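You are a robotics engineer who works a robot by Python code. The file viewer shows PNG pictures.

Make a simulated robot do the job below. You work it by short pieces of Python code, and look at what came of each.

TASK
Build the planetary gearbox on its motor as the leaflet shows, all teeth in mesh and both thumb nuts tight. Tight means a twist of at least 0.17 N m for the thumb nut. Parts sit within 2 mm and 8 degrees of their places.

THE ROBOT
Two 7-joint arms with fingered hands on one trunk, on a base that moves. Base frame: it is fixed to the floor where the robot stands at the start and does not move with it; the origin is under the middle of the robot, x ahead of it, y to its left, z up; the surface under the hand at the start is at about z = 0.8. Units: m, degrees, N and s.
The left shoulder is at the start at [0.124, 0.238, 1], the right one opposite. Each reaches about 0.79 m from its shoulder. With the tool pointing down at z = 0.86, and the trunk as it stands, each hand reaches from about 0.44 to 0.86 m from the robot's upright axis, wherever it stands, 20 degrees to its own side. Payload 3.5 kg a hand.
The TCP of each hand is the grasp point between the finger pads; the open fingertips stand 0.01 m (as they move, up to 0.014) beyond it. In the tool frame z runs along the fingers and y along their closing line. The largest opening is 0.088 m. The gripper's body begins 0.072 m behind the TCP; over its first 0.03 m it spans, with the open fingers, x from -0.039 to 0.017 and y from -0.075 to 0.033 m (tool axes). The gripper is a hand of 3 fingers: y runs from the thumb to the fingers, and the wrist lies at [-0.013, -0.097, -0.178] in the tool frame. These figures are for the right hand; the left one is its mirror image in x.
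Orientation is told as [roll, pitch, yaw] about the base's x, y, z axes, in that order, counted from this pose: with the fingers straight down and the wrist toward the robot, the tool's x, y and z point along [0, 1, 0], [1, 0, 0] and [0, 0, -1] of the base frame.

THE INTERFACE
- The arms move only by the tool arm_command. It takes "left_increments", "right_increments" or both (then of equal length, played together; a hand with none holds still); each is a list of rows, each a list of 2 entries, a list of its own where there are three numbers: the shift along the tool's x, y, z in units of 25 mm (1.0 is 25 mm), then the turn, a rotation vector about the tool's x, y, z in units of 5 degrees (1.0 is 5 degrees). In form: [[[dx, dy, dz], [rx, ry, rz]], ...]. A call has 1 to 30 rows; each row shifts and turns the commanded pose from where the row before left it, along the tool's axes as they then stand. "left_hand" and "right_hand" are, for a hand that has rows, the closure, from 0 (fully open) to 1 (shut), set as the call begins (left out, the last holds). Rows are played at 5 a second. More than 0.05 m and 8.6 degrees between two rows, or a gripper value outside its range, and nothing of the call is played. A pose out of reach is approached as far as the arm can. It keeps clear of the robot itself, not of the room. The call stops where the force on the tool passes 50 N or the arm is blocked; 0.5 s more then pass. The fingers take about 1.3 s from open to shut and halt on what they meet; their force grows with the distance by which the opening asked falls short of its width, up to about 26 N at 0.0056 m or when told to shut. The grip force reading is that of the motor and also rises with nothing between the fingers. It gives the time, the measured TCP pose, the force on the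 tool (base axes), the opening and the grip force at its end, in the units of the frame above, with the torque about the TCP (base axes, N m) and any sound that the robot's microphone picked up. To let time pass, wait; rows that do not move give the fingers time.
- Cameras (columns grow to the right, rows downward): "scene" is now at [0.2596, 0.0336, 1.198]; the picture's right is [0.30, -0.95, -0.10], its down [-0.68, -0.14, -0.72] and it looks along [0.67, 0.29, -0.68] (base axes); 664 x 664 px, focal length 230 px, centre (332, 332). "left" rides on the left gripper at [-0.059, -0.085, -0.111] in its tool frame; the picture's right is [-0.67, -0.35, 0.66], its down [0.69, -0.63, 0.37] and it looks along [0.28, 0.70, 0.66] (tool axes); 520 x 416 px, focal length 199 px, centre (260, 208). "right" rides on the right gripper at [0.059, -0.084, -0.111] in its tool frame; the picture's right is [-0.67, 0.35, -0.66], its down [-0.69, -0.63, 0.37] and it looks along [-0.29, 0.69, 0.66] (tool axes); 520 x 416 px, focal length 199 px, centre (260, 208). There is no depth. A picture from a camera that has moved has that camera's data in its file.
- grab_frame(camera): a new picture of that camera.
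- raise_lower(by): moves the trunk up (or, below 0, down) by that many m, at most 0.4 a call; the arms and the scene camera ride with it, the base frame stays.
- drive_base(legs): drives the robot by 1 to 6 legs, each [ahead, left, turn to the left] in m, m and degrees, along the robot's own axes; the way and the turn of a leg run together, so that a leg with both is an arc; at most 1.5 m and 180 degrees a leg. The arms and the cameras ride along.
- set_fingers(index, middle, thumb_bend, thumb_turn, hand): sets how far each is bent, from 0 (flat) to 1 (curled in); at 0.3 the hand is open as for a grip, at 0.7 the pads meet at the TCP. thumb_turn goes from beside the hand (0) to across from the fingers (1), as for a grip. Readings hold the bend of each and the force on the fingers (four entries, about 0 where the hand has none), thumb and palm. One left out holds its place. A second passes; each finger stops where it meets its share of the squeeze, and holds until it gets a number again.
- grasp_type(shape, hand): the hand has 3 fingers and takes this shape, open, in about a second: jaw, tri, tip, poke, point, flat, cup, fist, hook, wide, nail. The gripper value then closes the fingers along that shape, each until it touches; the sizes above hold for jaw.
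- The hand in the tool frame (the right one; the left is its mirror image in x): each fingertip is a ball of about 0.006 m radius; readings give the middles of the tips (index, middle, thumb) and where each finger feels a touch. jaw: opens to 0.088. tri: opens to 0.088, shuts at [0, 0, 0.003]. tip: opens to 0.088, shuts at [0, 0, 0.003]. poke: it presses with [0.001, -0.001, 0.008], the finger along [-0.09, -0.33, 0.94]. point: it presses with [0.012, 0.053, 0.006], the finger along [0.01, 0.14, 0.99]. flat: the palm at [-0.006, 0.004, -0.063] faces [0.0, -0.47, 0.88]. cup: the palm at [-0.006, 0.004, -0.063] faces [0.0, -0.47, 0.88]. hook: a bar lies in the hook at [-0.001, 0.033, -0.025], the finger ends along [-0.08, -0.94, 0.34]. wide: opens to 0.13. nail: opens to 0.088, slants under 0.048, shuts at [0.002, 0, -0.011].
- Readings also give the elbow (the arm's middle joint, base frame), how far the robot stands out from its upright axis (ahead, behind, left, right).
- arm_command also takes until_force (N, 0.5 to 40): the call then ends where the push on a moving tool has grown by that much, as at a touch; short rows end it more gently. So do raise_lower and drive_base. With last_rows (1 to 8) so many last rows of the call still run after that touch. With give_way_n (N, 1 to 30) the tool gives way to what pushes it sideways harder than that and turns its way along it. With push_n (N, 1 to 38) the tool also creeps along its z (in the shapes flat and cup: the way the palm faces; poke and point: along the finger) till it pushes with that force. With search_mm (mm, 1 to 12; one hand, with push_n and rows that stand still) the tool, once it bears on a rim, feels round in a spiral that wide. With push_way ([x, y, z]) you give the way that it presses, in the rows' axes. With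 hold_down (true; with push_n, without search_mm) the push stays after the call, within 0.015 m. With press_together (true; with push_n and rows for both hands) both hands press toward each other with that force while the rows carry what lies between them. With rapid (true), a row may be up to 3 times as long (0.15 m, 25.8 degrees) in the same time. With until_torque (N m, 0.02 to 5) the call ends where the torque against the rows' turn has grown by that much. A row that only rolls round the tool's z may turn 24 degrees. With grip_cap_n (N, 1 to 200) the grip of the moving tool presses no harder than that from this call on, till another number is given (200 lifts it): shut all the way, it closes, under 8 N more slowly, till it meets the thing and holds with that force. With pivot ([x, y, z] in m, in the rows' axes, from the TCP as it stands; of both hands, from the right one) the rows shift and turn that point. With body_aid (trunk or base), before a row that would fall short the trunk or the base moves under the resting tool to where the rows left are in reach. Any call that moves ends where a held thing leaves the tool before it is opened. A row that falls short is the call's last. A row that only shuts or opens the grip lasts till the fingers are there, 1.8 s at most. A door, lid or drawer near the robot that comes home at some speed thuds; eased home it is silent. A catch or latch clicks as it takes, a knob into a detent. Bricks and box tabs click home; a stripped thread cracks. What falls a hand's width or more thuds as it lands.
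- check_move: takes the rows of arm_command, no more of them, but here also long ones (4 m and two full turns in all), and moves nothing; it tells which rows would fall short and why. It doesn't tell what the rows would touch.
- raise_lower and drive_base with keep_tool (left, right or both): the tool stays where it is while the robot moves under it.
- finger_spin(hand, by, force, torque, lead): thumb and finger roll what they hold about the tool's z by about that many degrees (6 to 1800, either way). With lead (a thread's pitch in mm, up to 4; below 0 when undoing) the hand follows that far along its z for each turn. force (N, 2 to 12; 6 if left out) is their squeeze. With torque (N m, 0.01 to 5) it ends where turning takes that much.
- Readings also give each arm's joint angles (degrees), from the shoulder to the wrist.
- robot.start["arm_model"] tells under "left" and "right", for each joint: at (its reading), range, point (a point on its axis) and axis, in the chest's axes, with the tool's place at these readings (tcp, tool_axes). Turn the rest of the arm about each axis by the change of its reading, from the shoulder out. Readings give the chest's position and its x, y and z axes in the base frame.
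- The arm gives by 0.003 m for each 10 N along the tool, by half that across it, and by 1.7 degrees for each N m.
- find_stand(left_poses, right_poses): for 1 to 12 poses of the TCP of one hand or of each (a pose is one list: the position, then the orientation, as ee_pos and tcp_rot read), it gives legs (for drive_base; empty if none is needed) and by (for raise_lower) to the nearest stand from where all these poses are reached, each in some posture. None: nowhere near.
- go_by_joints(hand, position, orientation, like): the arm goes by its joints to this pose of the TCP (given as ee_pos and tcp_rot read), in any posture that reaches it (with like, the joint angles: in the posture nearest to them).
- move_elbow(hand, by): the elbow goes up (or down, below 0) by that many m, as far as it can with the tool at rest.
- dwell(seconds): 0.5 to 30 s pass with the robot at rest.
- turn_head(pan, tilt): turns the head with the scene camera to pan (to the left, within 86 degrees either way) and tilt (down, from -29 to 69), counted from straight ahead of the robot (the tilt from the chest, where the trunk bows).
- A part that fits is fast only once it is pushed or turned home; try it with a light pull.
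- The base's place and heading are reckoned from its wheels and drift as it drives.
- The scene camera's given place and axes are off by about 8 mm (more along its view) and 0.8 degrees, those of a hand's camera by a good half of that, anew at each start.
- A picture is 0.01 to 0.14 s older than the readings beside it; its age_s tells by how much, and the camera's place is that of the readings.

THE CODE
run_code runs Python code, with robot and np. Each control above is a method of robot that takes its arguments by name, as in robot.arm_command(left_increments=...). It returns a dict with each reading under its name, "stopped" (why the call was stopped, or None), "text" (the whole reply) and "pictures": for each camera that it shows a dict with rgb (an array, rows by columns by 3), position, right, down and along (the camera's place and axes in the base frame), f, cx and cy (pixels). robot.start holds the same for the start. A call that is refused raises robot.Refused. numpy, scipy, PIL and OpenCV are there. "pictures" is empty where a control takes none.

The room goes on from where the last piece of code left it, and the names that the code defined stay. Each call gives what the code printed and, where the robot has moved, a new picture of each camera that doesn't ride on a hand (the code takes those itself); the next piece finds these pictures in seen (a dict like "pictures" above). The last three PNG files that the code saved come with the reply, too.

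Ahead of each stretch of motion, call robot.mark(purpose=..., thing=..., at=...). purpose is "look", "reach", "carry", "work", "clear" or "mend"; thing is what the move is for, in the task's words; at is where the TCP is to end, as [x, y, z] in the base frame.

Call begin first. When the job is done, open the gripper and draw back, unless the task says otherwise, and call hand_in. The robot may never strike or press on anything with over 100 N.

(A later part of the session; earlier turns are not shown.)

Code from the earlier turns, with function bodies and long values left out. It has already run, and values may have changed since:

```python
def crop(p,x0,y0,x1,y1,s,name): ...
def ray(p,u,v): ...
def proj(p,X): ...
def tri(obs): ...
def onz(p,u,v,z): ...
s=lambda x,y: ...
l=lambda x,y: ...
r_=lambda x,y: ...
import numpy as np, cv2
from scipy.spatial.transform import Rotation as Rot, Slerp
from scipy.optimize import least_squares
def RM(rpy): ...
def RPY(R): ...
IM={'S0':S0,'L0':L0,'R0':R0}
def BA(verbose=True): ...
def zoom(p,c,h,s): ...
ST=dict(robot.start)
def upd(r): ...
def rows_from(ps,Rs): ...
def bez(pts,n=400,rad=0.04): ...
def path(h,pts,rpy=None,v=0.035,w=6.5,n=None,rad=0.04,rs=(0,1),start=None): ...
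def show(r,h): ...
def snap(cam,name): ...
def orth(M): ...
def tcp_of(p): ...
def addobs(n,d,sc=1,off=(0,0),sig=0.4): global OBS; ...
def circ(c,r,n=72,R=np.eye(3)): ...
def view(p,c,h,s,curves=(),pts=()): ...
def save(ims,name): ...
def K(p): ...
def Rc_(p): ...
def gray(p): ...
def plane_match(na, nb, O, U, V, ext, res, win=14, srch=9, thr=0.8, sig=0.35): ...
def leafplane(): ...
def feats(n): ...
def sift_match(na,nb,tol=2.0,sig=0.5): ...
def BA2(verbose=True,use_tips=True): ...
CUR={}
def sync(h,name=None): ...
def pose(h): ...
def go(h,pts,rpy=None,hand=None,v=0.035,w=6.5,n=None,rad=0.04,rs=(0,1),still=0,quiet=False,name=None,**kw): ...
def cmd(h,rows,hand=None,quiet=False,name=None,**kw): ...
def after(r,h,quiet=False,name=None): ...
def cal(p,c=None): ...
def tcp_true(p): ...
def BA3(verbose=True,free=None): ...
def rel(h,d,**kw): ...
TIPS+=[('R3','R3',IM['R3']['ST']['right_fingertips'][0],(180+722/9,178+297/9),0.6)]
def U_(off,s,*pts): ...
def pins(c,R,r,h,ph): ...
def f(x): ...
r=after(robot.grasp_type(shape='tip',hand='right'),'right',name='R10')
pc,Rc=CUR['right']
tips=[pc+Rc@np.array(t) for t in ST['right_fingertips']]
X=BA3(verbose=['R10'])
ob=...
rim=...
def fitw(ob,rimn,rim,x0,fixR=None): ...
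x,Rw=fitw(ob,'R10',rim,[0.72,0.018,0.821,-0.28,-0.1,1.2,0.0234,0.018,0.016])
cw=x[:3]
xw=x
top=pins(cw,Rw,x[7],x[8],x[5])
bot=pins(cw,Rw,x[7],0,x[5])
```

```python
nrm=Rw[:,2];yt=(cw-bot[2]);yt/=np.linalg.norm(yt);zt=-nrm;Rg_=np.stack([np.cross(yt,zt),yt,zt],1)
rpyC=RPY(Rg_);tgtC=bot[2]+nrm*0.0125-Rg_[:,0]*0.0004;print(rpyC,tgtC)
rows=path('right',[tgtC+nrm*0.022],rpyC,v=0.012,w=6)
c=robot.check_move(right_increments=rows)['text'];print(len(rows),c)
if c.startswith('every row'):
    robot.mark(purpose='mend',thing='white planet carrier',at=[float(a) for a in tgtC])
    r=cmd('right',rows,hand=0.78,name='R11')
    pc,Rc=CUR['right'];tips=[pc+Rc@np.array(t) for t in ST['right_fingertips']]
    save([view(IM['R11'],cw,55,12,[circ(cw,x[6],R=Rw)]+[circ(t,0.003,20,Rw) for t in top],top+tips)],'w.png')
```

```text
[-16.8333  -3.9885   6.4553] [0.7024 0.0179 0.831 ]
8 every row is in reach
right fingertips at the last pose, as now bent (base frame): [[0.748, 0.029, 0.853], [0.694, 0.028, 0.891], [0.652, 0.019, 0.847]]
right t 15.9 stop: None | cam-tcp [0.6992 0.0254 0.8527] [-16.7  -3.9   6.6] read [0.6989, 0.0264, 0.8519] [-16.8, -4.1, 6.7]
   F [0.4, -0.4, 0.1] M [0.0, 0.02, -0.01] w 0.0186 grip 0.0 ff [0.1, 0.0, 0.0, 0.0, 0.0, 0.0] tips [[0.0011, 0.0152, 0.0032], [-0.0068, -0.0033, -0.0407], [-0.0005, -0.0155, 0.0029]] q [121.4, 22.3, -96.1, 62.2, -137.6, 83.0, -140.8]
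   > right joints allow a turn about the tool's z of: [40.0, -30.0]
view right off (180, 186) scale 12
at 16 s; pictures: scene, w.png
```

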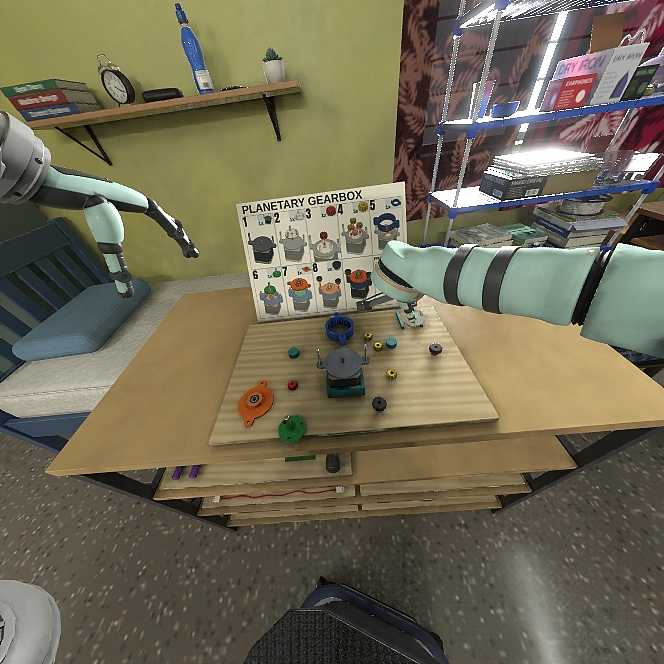

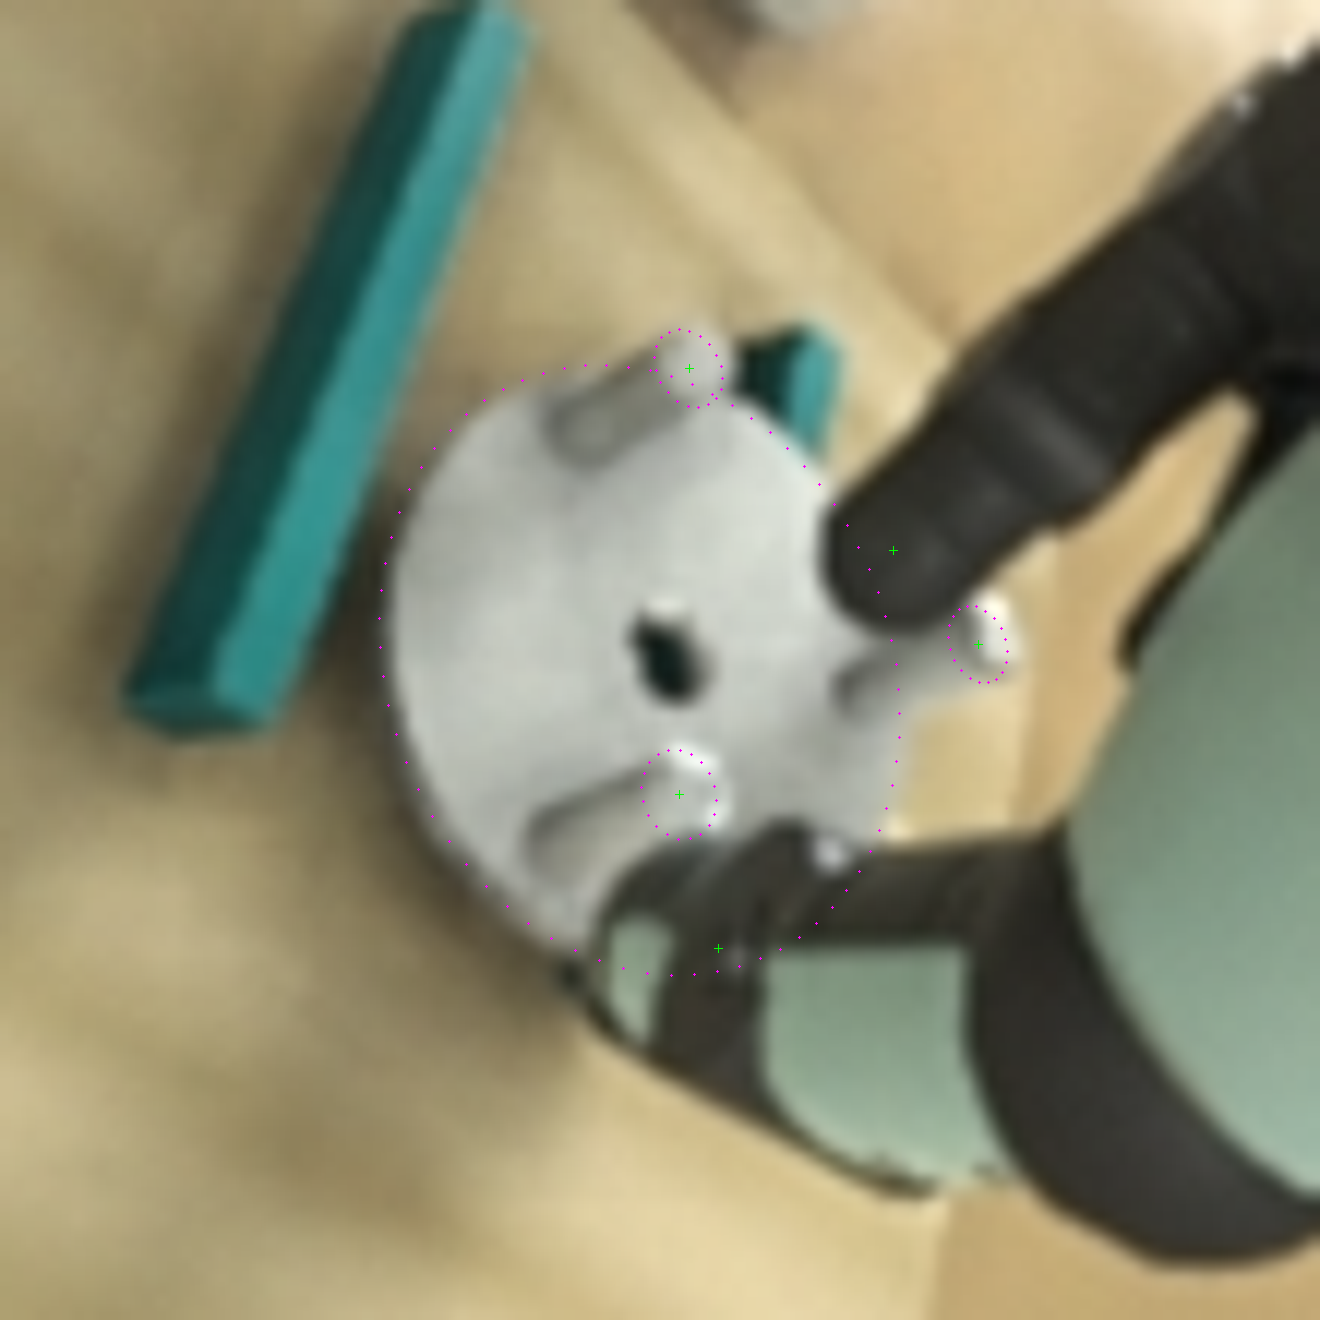

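```python
snap('scene','S11');snap('left','L11')
print(r['text'])
crop(IM['R11'],0,0,520,416,3,'r.png')
save([view(IM['S10'],(410,340),45,9),view(IM['S11'],(410,340),45,9)],'w2.png')
save([view(IM['L10'],(430,100),55,7),view(IM['L11'],(430,100),55,7)],'w3.png')
```

```text
time_s: 15.9
left_ee_pos: [0.4444, 0.3337, 1.0802]
left_tcp_rot: [-0.2, 0.1, 0.2]
left_ft_force: [-0.2, 0.2, -0.4]
left_moment: [0.01, 0.02, 0.0]
left_width: 0.088
left_finger_force: 0.0
left_shape: jaw
left_bend: [0.3, 0.3, 0.3, 0.97]
left_finger forces: [0.0, 0.1, 0.0, 0.0, 0.0, 0.0]
left_fingertips: [[-0.0051, 0.0486, 0.0016], [0.0094, 0.0505, 0.0031], [-0.0009, -0.0501, 0.0008]]
left_joint angles: [57.8, 128.5, -6.1, 116.9, 141.1, -85.8, 60.4]
left_elbow: [0.1059, 0.4813, 1.1748]
right_ee_pos: [0.6989, 0.0264, 0.8519]
right_tcp_rot: [-16.8, -4.1, 6.7]
right_ft_force: [0.4, -0.4, 0.1]
right_moment: [0.0, 0.02, -0.01]
right_width: 0.0186
right_finger_force: 0.0
right_shape: tip
right_bend: [0.61, 0.93, 0.62, 1.0]
right_finger forces: [0.1, 0.0, 0.0, 0.0, 0.0, 0.0]
right_fingertips: [[0.0011, 0.0152, 0.0032], [-0.0068, -0.0033, -0.0407], [-0.0005, -0.0155, 0.0029]]
right_joint angles: [121.4, 22.3, -96.1, 62.2, -137.6, 83.0, -140.8]
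right_elbow: [0.426, -0.1846, 1.0778]
right joints allow a turn about the tool's z of: [40.0, -30.0]
trunk travel left (down, up): [-0.1, 0.354]
robot x, y, heading: [-0.0007, -0.0005, 0.2]
stands out: [0.733, 0.241, 0.563, 0.298]
chest position: [0.0714, 0.0018, 1.0093]
chest axes: [[0.9449, -0.0006, -0.3275], [0.0, 1.0, -0.0017], [0.3275, 0.0016, 0.9449]]
head pan, tilt: [18.7, 25.1]
view scene off (365, 295) scale 9
view scene off (365, 295) scale 9
view left off (375, 45) scale 7
view left off (375, 45) scale 7
at 16 s; pictures: r.png, w2.png, w3.png
```

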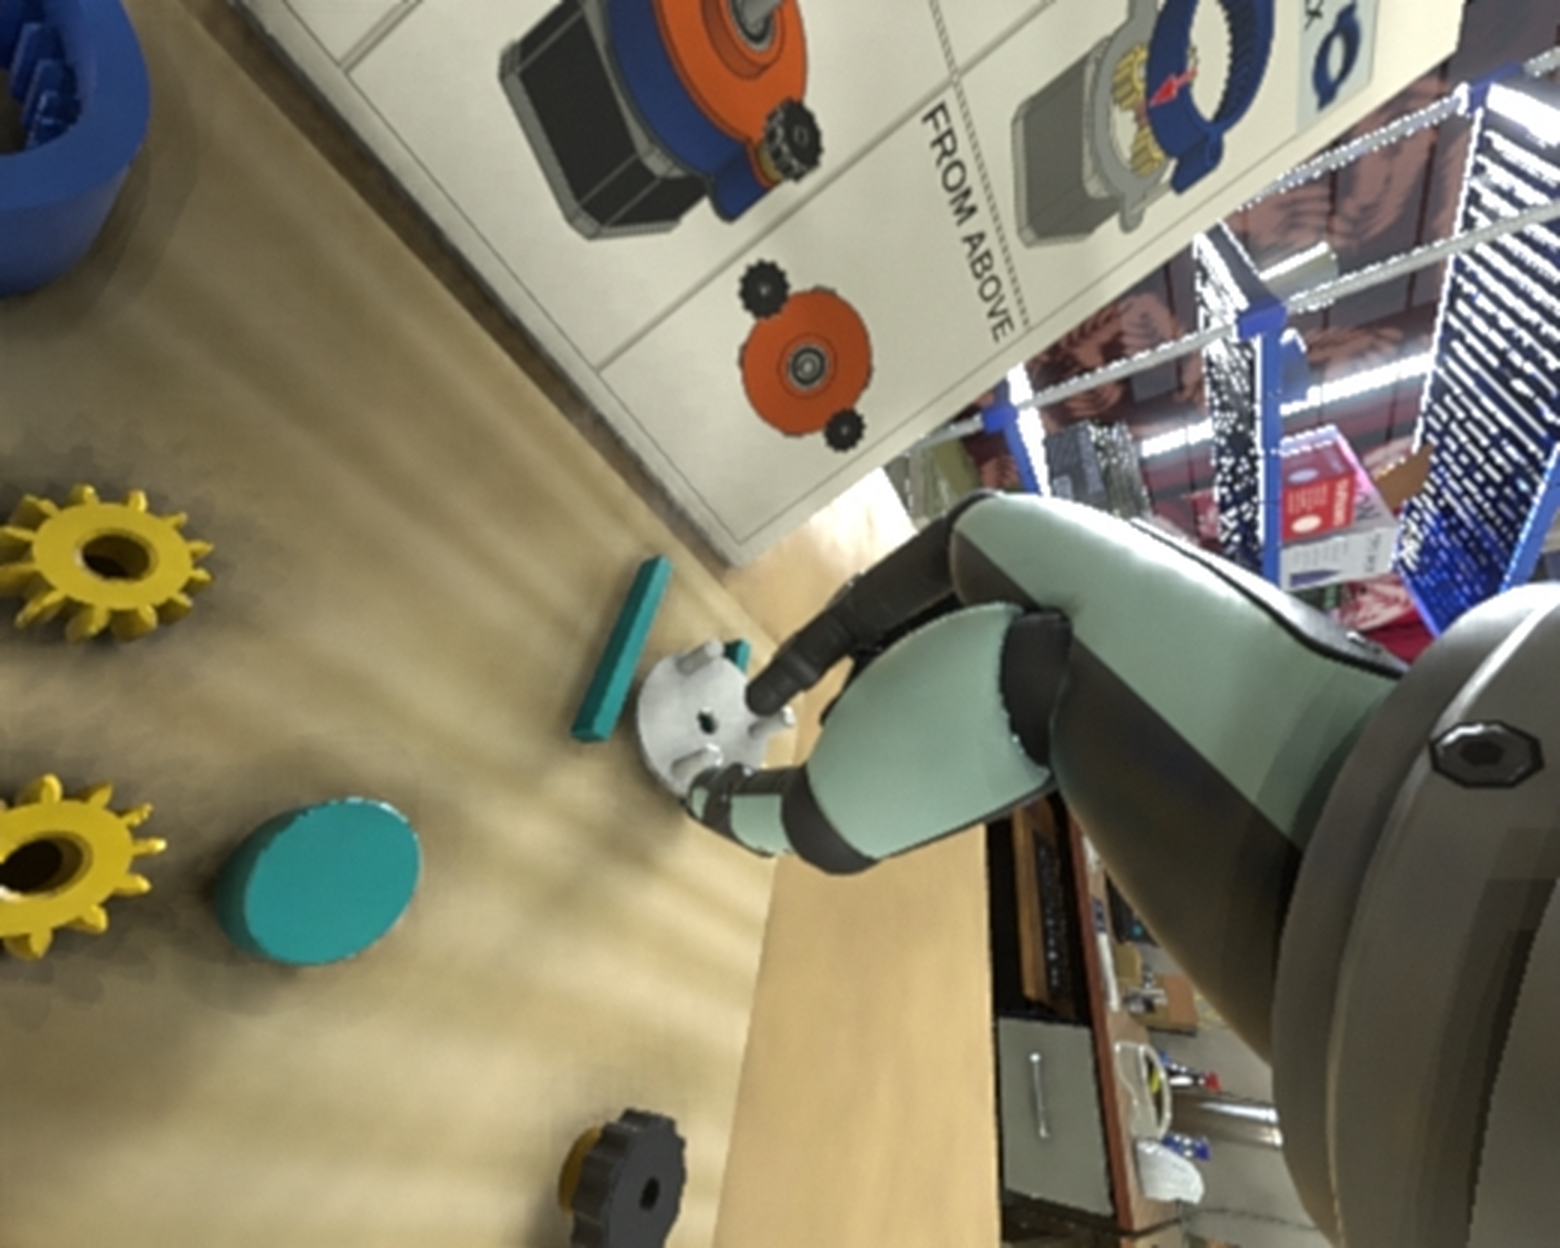

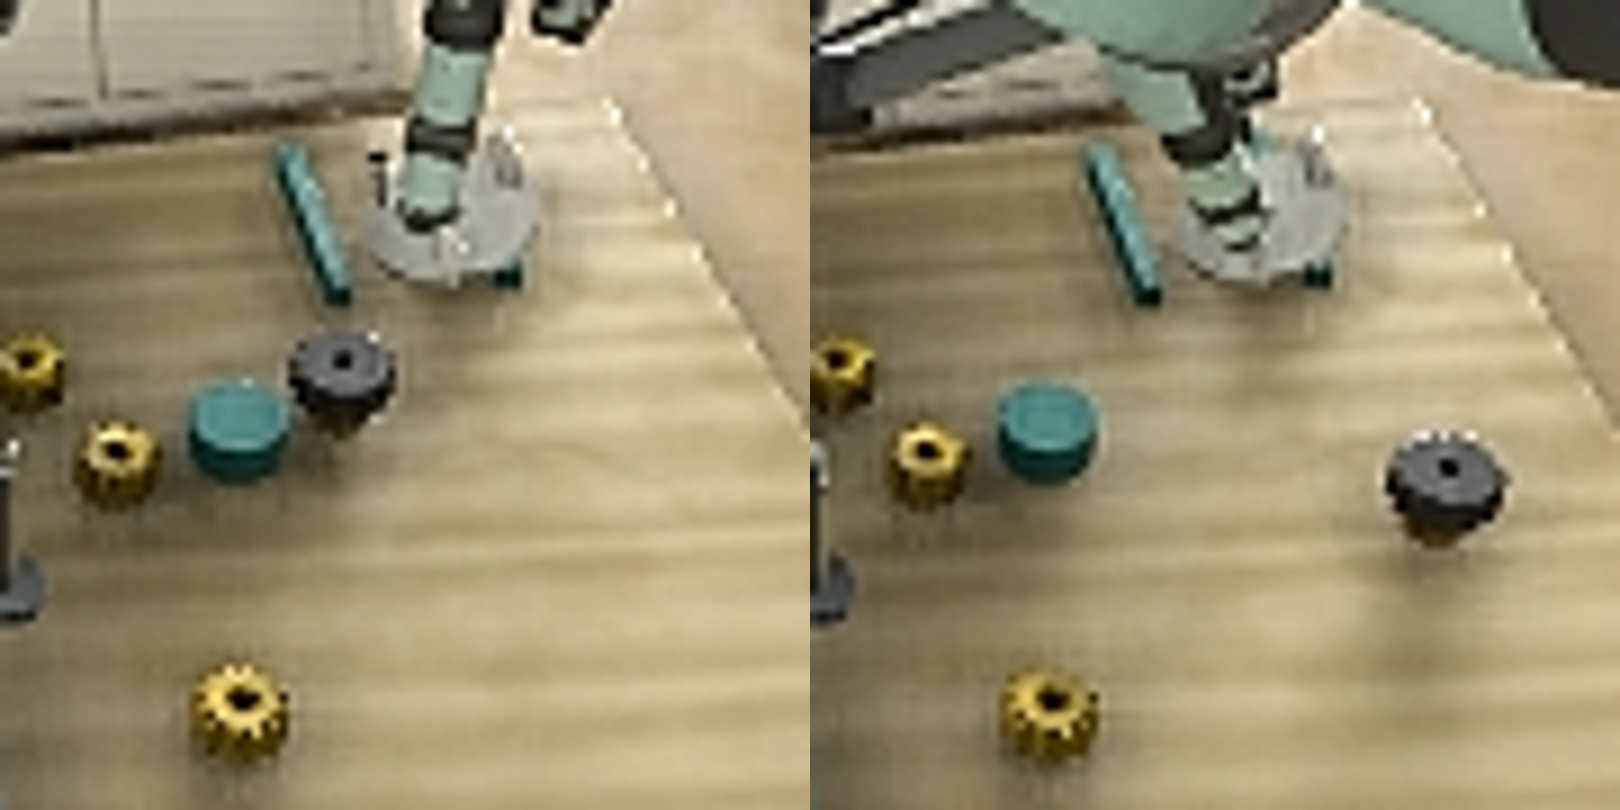

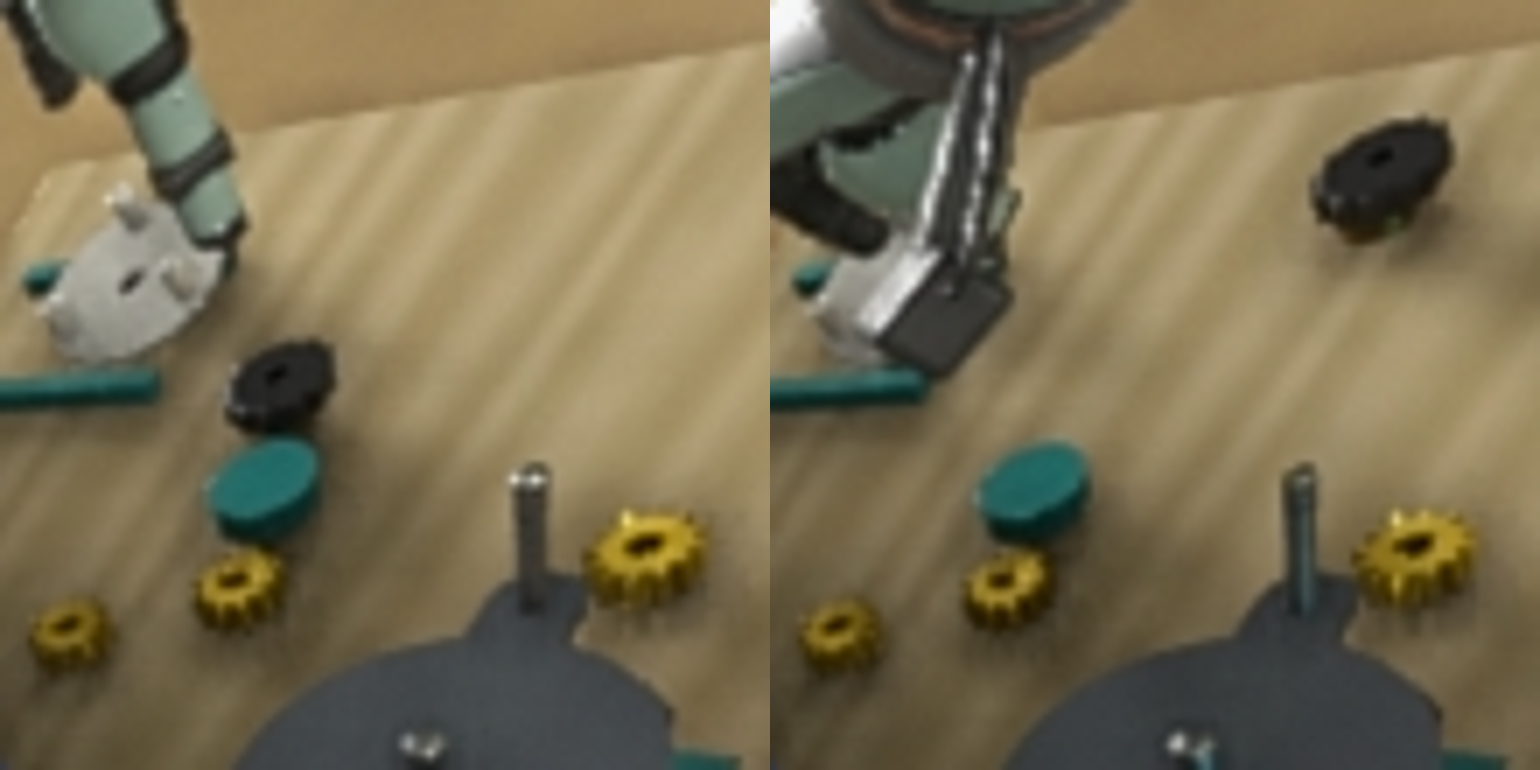

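```python
O,U,V,ext=leafplane()
print(sift_match('R10','R11',tol=3),sift_match('R1','R11',tol=3),sift_match('R0','R11',tol=3),plane_match('R0','R11',O,U,V,ext,0.001),plane_match('R10','R11',O,U,V,ext,0.0005,win=16,srch=12))
addobs('R11',{'yA':(117,553),'tealR':(330,880)},3,sig=0.7)
addobs('R11',{'nut1b':(652,1192)},3);addobs('S11',{'nut1b':(1449-810,467)},9,(365,295));addobs('L11',{'nut1b':(1381-770,156)},7,(375,45))
addobs('R11',{'pinA':(697,365),'pinB':(987,638),'pinC':(688,790)},12,(180,186),0.3)
addobs('R10',{'pinA':(408,197),'pinB':(940,295),'pinC':(607,742)},14,(169,221),0.3)
addobs('L10',{'pinA':(968-780,518),'pinB':(1093-780,307),'pinC':(1190-780,445)},13,(368,49),0.6)
TIPS+=[('R11','R11',IM['R11']['ST']['right_fingertips'][0],(180+898/12,186+555/12),0.6)]
X=BA3(verbose=['R10','R11'])
for k in ('pinA','pinB','pinC','nut1b','yA','shaft'): print(k,X[k])
ob=[ob[0],ob[1],ob[2],('R11',[None]+U_((180,186),12,(697,365),(987,638),(688,790)))]
x,Rw=fitw(ob,'R10',rim,xw);cw=x[:3];xw=x
top=pins(cw,Rw,x[7],x[8],x[5]);bot=pins(cw,Rw,x[7],0,x[5])
pt,Rt=tcp_true(IM['R11']);print('pin C in tool',Rt.T@(top[2]-pt),Rt.T@(bot[2]-pt))
```

```text
43 51 13 12 13
scene [ 2.1 -0.1  5.3] [ 0.39 -0.75 -0.43] sd [1.4 1.3 1.6] [0.13 0.12 0.18]
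left [-0.4  0.2 -0.5] [ 0.53  0.2  -0.27] sd [1.5 1.5 1.6] [0.15 0.15 0.19]
right [ 3.9 -0.1  3.3] [ 0.01 -0.26  0.22] sd [0.7 0.5 1.4] [0.14 0.14 0.18]
dz -0.0 named rms 0.33647261466693235 pairs 3045 0.2549665728337009 tips [ 0.2 -0.2  0.5  0.1  0.2 -0.3  0.4  0.7  0.4 -0.  -0.2 -0.6 -0.4  0.9  0.7  0.1 -0.7 -0.5]
  R10 [-0.2 -0.2  0.1] [-0.   -0.01  0.02] [0.7207 0.008  0.8627]
  R11 [-0.1  0.1 -0. ] [-0.02 -0.01 -0.  ] [0.6992 0.0255 0.8528]
pinA [0.7279 0.0373 0.8324]
pinB [0.7298 0.0083 0.8423]
pinC [0.702  0.0197 0.8354]
nut1b [ 0.6279 -0.0291  0.832 ]
yA [0.6398 0.1154 0.8244]
shaft [0.5129 0.1337 0.8864]
[ 0.7212  0.0172  0.8212 -0.2804 -0.0986  1.1516  0.0235  0.018   0.0163] [ 0.2 -0.3 -0.4  0.4  0.1  0.1 -0.1  0.2  0.5  0.   0.1 -0.1  0.4  0.4 -0.1 -0.4  0.1  0.3  0.3  0.7 -0.8 -2.2 -0.1 -0.  -0.2  0.3 -0.   0.2  0.3 -0.8 -0.1
  0.6  0.3  0.3 -0.1 -0.1  0.1 -0.4  0.   0.1  0.3]
normal [-0.0972  0.2762  0.9562] 17.028278271129466 109.38484322285646 phase 65.98466182198551
pin C in tool [-0.0008  0.0007  0.0183] [-0.0008  0.0007  0.0346]
at 16 s; pictures: none, as the robot has not moved
```

```python
def trel(h,d,**kw): return rel(h,CUR[h][1]@np.array(d,float),**kw)
r=trel('right',[-0.0011,0.0007,0.0215],v=0.009,until_force=3,name='R12')
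print(sift_match('R11','R12',tol=3));X=BA3(verbose=['R12'])
pt,Rt=tcp_true(IM['R12']);print('pin C in tool',Rt.T@(top[2]-pt),Rt.T@(bot[2]-pt))
tips=[pt+Rt@np.array(t) for t in ST['right_fingertips']]
save([view(IM['R12'],top[2],45,14,[circ(cw,x[6],R=Rw)]+[circ(t,0.003,20,Rw) for t in top+bot],top+tips)],'w.png')
```

```text
right t 17.4 stop: None | cam-tcp [0.7029 0.0165 0.8332] [-16.7  -4.    6.5] read [0.7039, 0.0179, 0.8324] [-16.7, -4.0, 6.6]
   F [-0.1, 0.6, 0.8] M [-0.01, -0.04, 0.0] w 0.0191 grip 0.1 ff [0.0, 0.1, 0.0, 0.1, 0.1, 0.0] tips [[0.0011, 0.0152, 0.0032], [-0.0068, -0.0033, -0.0407], [0.0007, -0.017, 0.0026]] q [119.3, 22.7, -96.8, 62.6, -138.7, 81.1, -139.1]
   > right joints allow a turn about the tool's z of: [40.0, -30.0]
419
scene [ 2.1 -0.3  5.4] [ 0.38 -0.73 -0.44] sd [1.4 1.3 1.6] [0.13 0.12 0.18]
left [-0.5  0.  -0.4] [ 0.53  0.22 -0.28] sd [1.5 1.5 1.6] [0.15 0.14 0.19]
right [ 3.9 -0.2  3.3] [-0.02 -0.24  0.17] sd [0.7 0.5 1.3] [0.14 0.14 0.18]
dz -0.0002 named rms 0.3360231807987693 pairs 3464 0.25399985890296456 tips [ 0.2 -0.2  0.4  0.2  0.2 -0.3  0.4  0.7  0.4 -0.  -0.2 -0.6 -0.4  0.9  0.7  0.1 -0.7 -0.5]
  R12 [-0.1  0.7 -0.3] [-0.11 -0.09  0.06] [0.703  0.0172 0.8333]
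pin C in tool [ 0.0019 -0.0008 -0.003 ] [ 0.0019 -0.0008  0.0133]
view right off (206, 200) scale 14
at 17 s; pictures: scene, w.png
```

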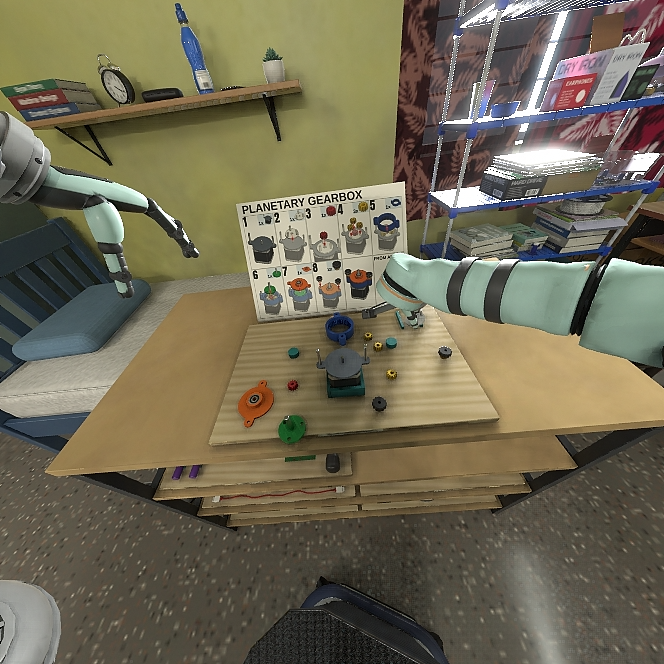

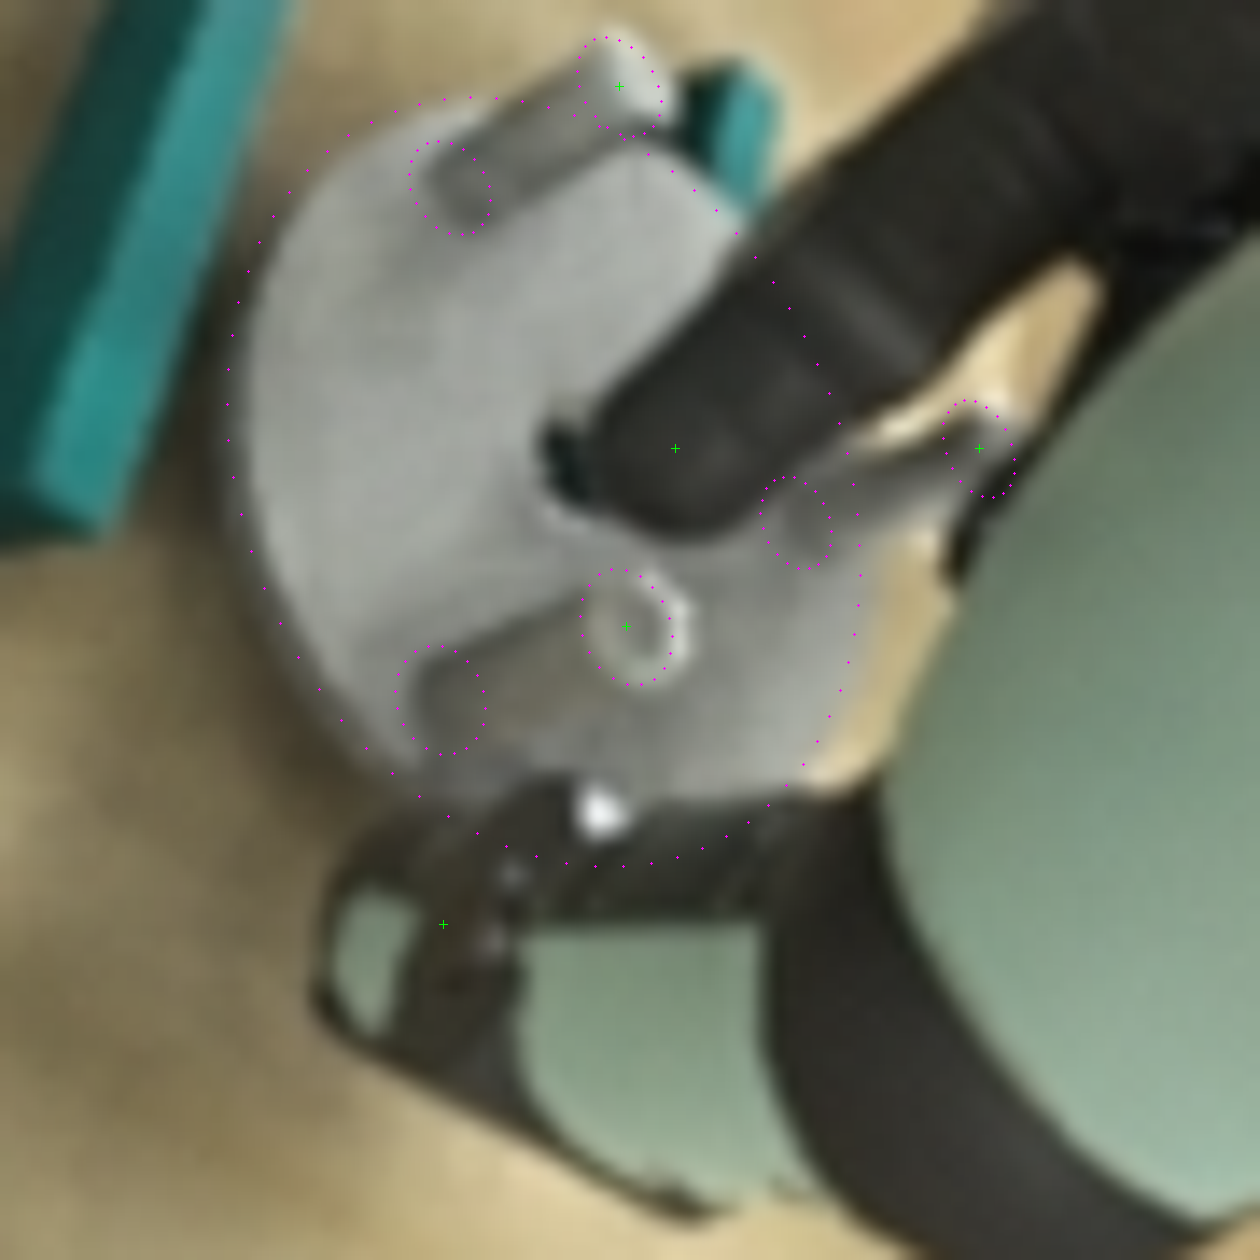

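```python
Z=[[0,0,0],[0,0,0]]
r=cmd('right',[[[0.0011/0.025,-0.0003/0.025,0.0005/0.025],[0,0,0]]]+[Z]*6,hand=1.0,grip_cap_n=5,name='R13')
pt,Rt=CUR['right']
tips=[pt+Rt@np.array(t) for t in ST['right_fingertips']]
save([view(IM['R13'],top[2],45,14,[circ(cw,x[6],R=Rw)]+[circ(t,0.003,20,Rw) for t in top+bot],top+tips)],'w.png')
```

```text
right t 19.3 stop: None | cam-tcp [0.7016 0.0188 0.8321] [-16.7  -4.1   6.5] read [0.7025, 0.0179, 0.832] [-16.7, -4.0, 6.6]
   F [0.0, 0.6, 0.2] M [-0.01, -0.07, -0.01] w 0.0 grip 3.2 ff [4.8, 0.0, 0.1, 0.1, 4.5, 0.0] tips [[0.0016, 0.0082, 0.004], [-0.0072, -0.0027, -0.0462], [-0.0003, -0.0067, 0.0038]] q [119.2, 22.5, -96.8, 62.5, -138.8, 81.1, -138.9]
   > left_mean force: [-0.09, 0.21, 0.06]
   > right_mean force: [0.02, 0.23, 0.47]
   > right_touch: [[0.0002, 0.0035, 0.0043], -, [-0.001, -0.0025, 0.003]]
   > right joints allow a turn about the tool's z of: [40.0, -30.0]
view right off (209, 200) scale 14
at 19 s; pictures: scene, w.png
```

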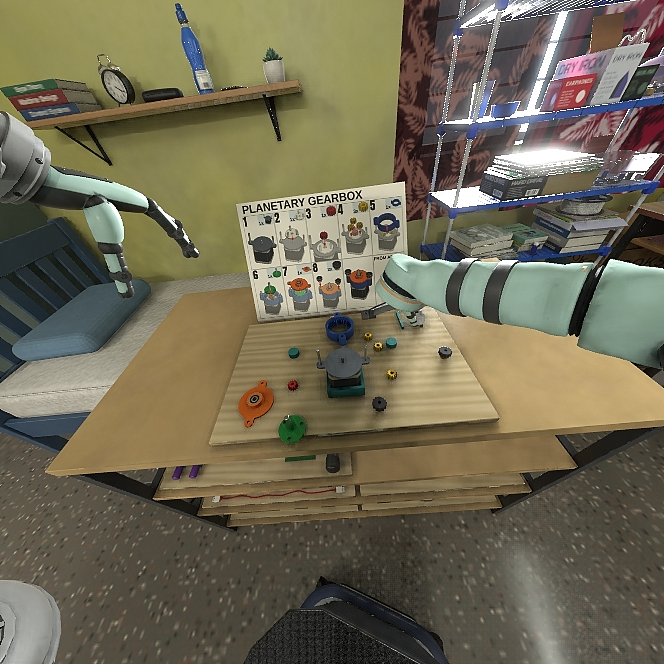

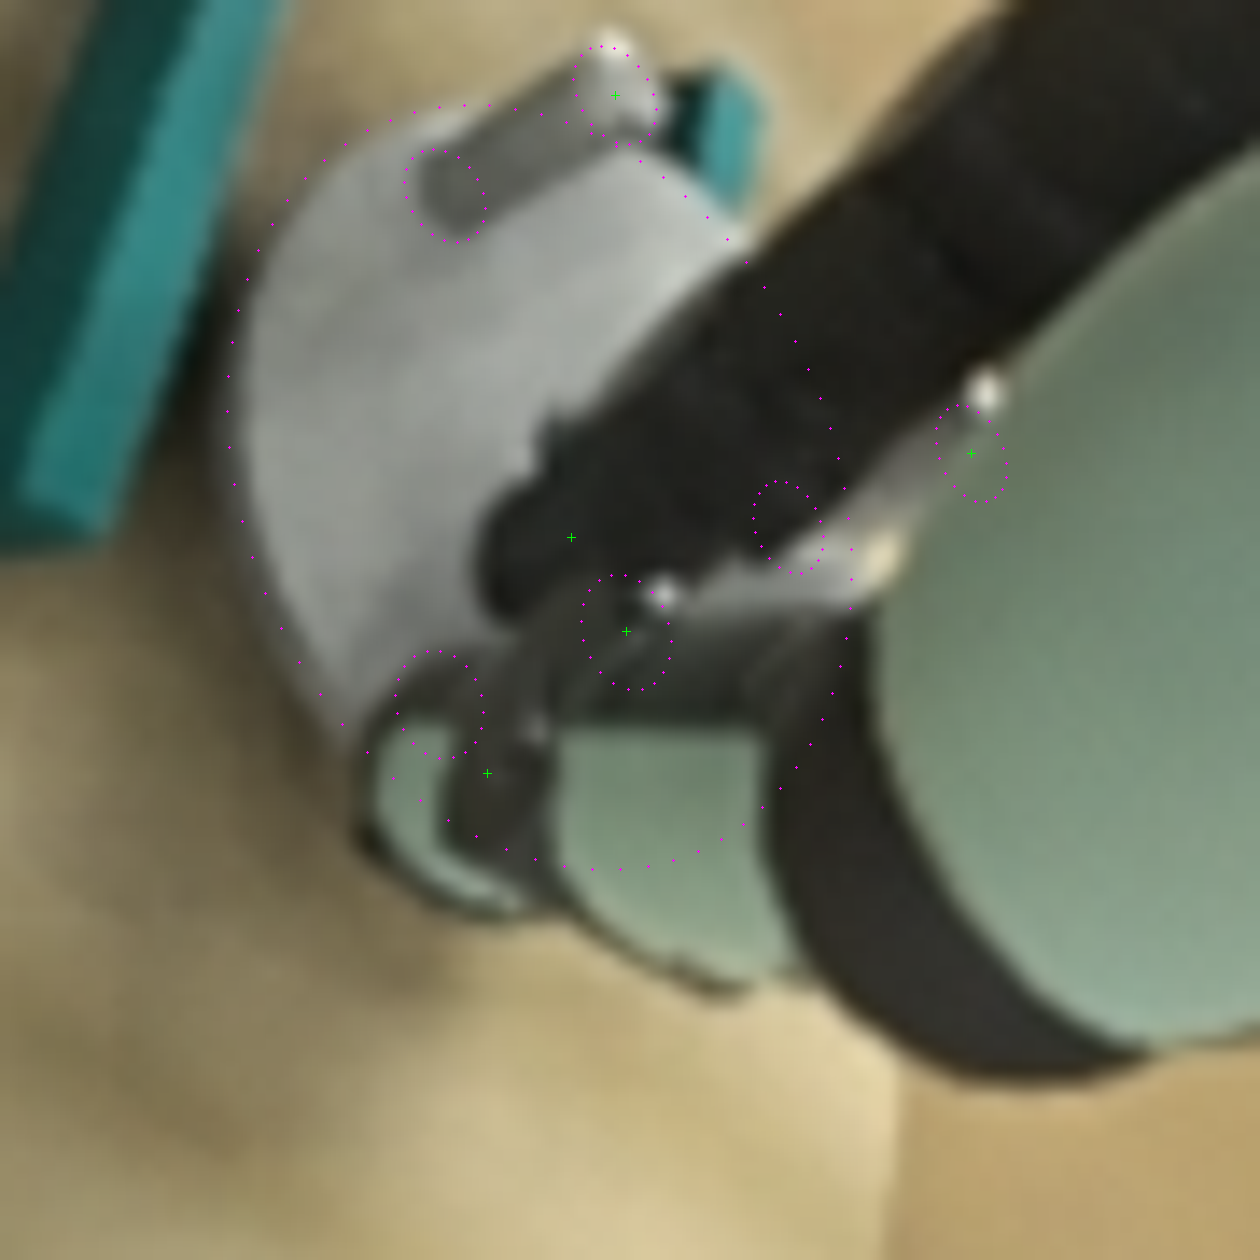

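```python
robot.mark(purpose='carry',thing='white planet carrier',at=[0.495,0.131,0.89])
r=trel('right',[0,0,-0.025],v=0.007,name='R14')
def intool(Pw,a,b):
    pa,Ra=a;pb,Rb=b;return (np.asarray(Pw)-pa)@Ra@Rb.T+pb
A=tcp_true(IM['R13']);B=CUR['right']
mv=lambda Pw:intool(Pw,A,B)
save([view(IM['R14'],mv(top[2]),45,14,[mv(circ(cw,x[6],R=Rw))]+[mv(circ(t,0.003,20,Rw)) for t in top+bot],[])],'w.png')
```

```text
right t 20.7 stop: None | cam-tcp [0.6999 0.0247 0.8561] [-16.7  -4.    6.4] read [0.7002, 0.0245, 0.8556] [-16.7, -4.0, 6.6]
   F [0.6, -0.2, -0.8] M [0.01, 0.05, 0.01] w 0.0 grip 3.0 ff [4.1, 0.0, 0.0, 0.0, 4.1, 0.1] tips [[0.0016, 0.0082, 0.004], [-0.0072, -0.0025, -0.0452], [-0.0003, -0.0067, 0.0038]] q [121.8, 22.2, -96.3, 61.8, -136.9, 82.8, -141.0]
   > right_touch: [[-0.0005, 0.0032, 0.0045], -, [-0.0015, -0.0025, 0.0033]]
   > right joints allow a turn about the tool's z of: [40.0, -30.0]
view right off (209, 200) scale 14
at 21 s; pictures: scene, w.png
```

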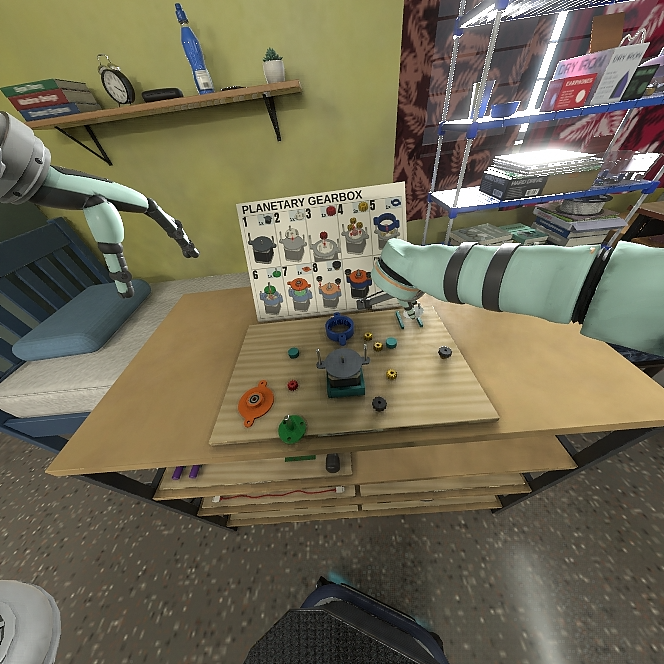

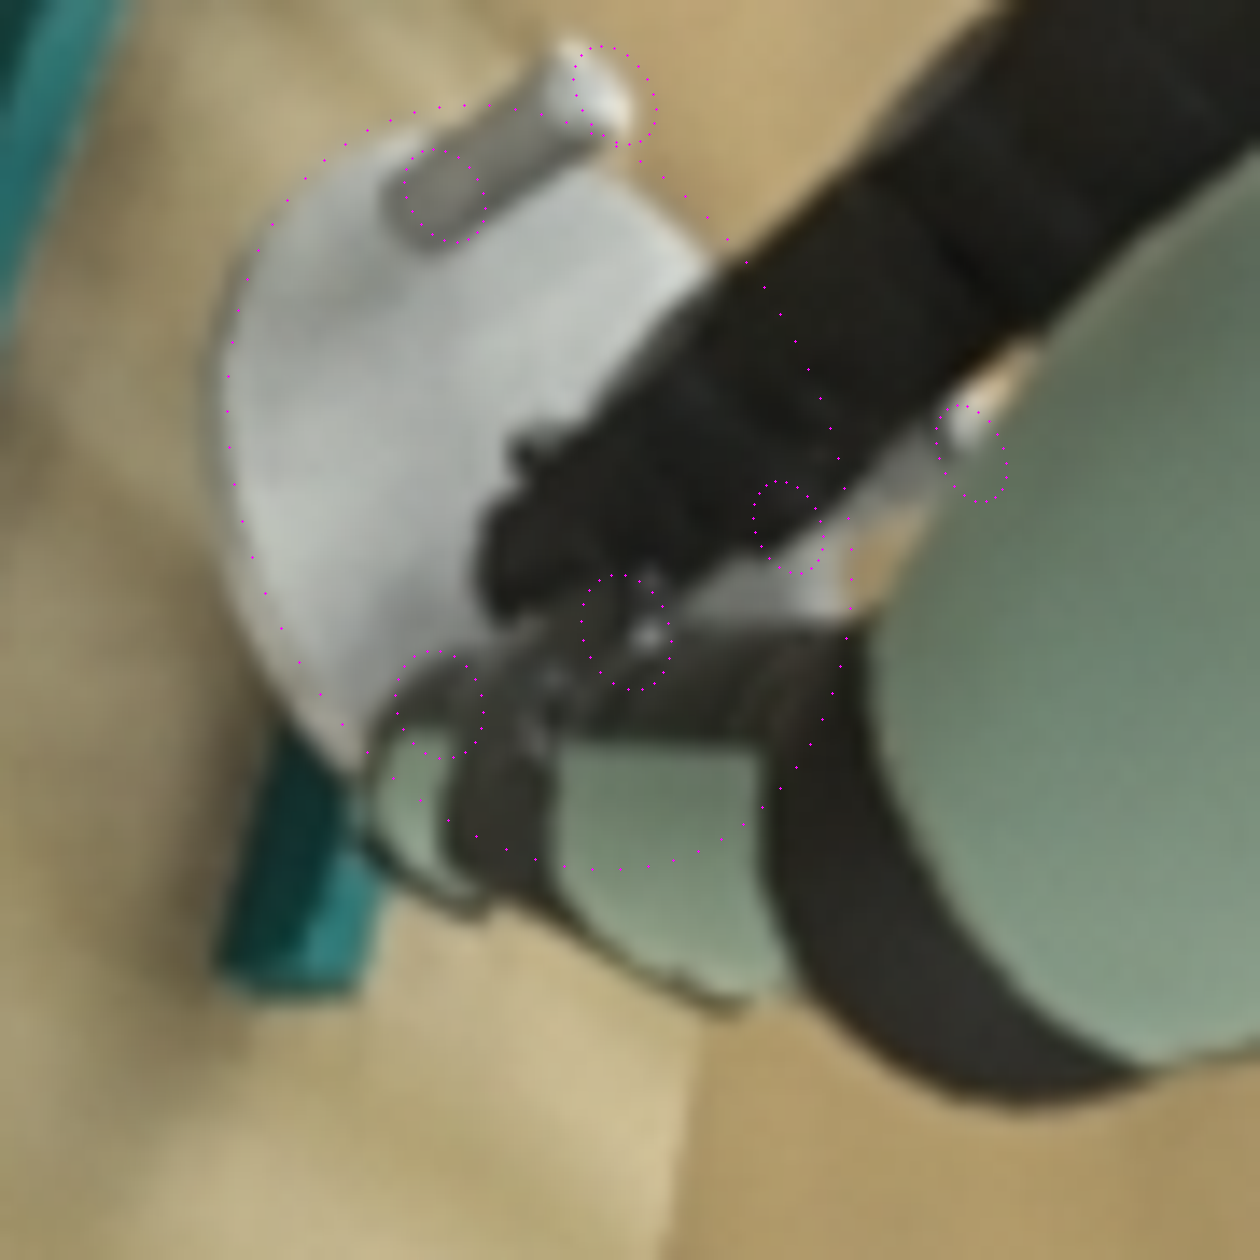

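```python
p0=CUR['right'][0]
pts=[[0.68,0.04,0.94],[0.54,0.11,0.95],[0.495,0.1306,0.937]]
rows=path('right',pts,[0,0,10],v=0.026,rad=0.06,rs=(0.0,0.9))
c=robot.check_move(right_increments=rows)['text'];print(len(rows),c)
if c.startswith('every row'):
    r=cmd('right',rows,name='R15');snap('scene','S15');snap('left','L15')
    crop(IM['R15'],0,0,520,416,3,'r.png')
    B=CUR['right']
    save([view(IM['R15'],mv(top[2])-[0,0,0.02],60,11,[mv(circ(cw,x[6],R=Rw))]+[mv(circ(t,0.003,20,Rw)) for t in top+bot],[X['shaft'],X['studL'],X['studR']])],'w.png')
    save([view(IM['S15'],X['shaft']+[0,0,0.02],40,10),view(IM['L15'],X['shaft']+[0,0,0.02],40,10)],'w2.png')
```

```text
15 every row is in reach
right fingertips at the last pose, as now bent (base frame): [[0.502, 0.133, 0.932], [0.494, 0.124, 0.981], [0.488, 0.13, 0.933]]
right t 24.1 stop: None | cam-tcp [0.4945 0.1309 0.9367] [ 0.  -0.1  9.9] read [0.495, 0.1302, 0.9356] [-0.1, -0.2, 10.0]
   F [0.1, 0.5, -0.6] M [-0.03, -0.01, -0.01] w 0.0 grip 3.2 ff [3.9, 0.1, 0.0, 0.1, 3.8, 0.1] tips [[0.0016, 0.0082, 0.004], [-0.0072, -0.0025, -0.0452], [-0.0003, -0.0067, 0.0038]] q [133.4, 26.2, -82.4, 96.3, -133.1, 97.6, -117.5]
   > right_touch: [[0.0005, 0.0028, 0.0039], -, [-0.0004, -0.0024, 0.0027]]
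   > right joints allow a turn about the tool's z of: [40.0, -50.0]
view right off (178, 191) scale 11
view scene off (301, 308) scale 10
view left off (395, 102) scale 10
at 24 s; pictures: scene, r.png, w.png, w2.png
```

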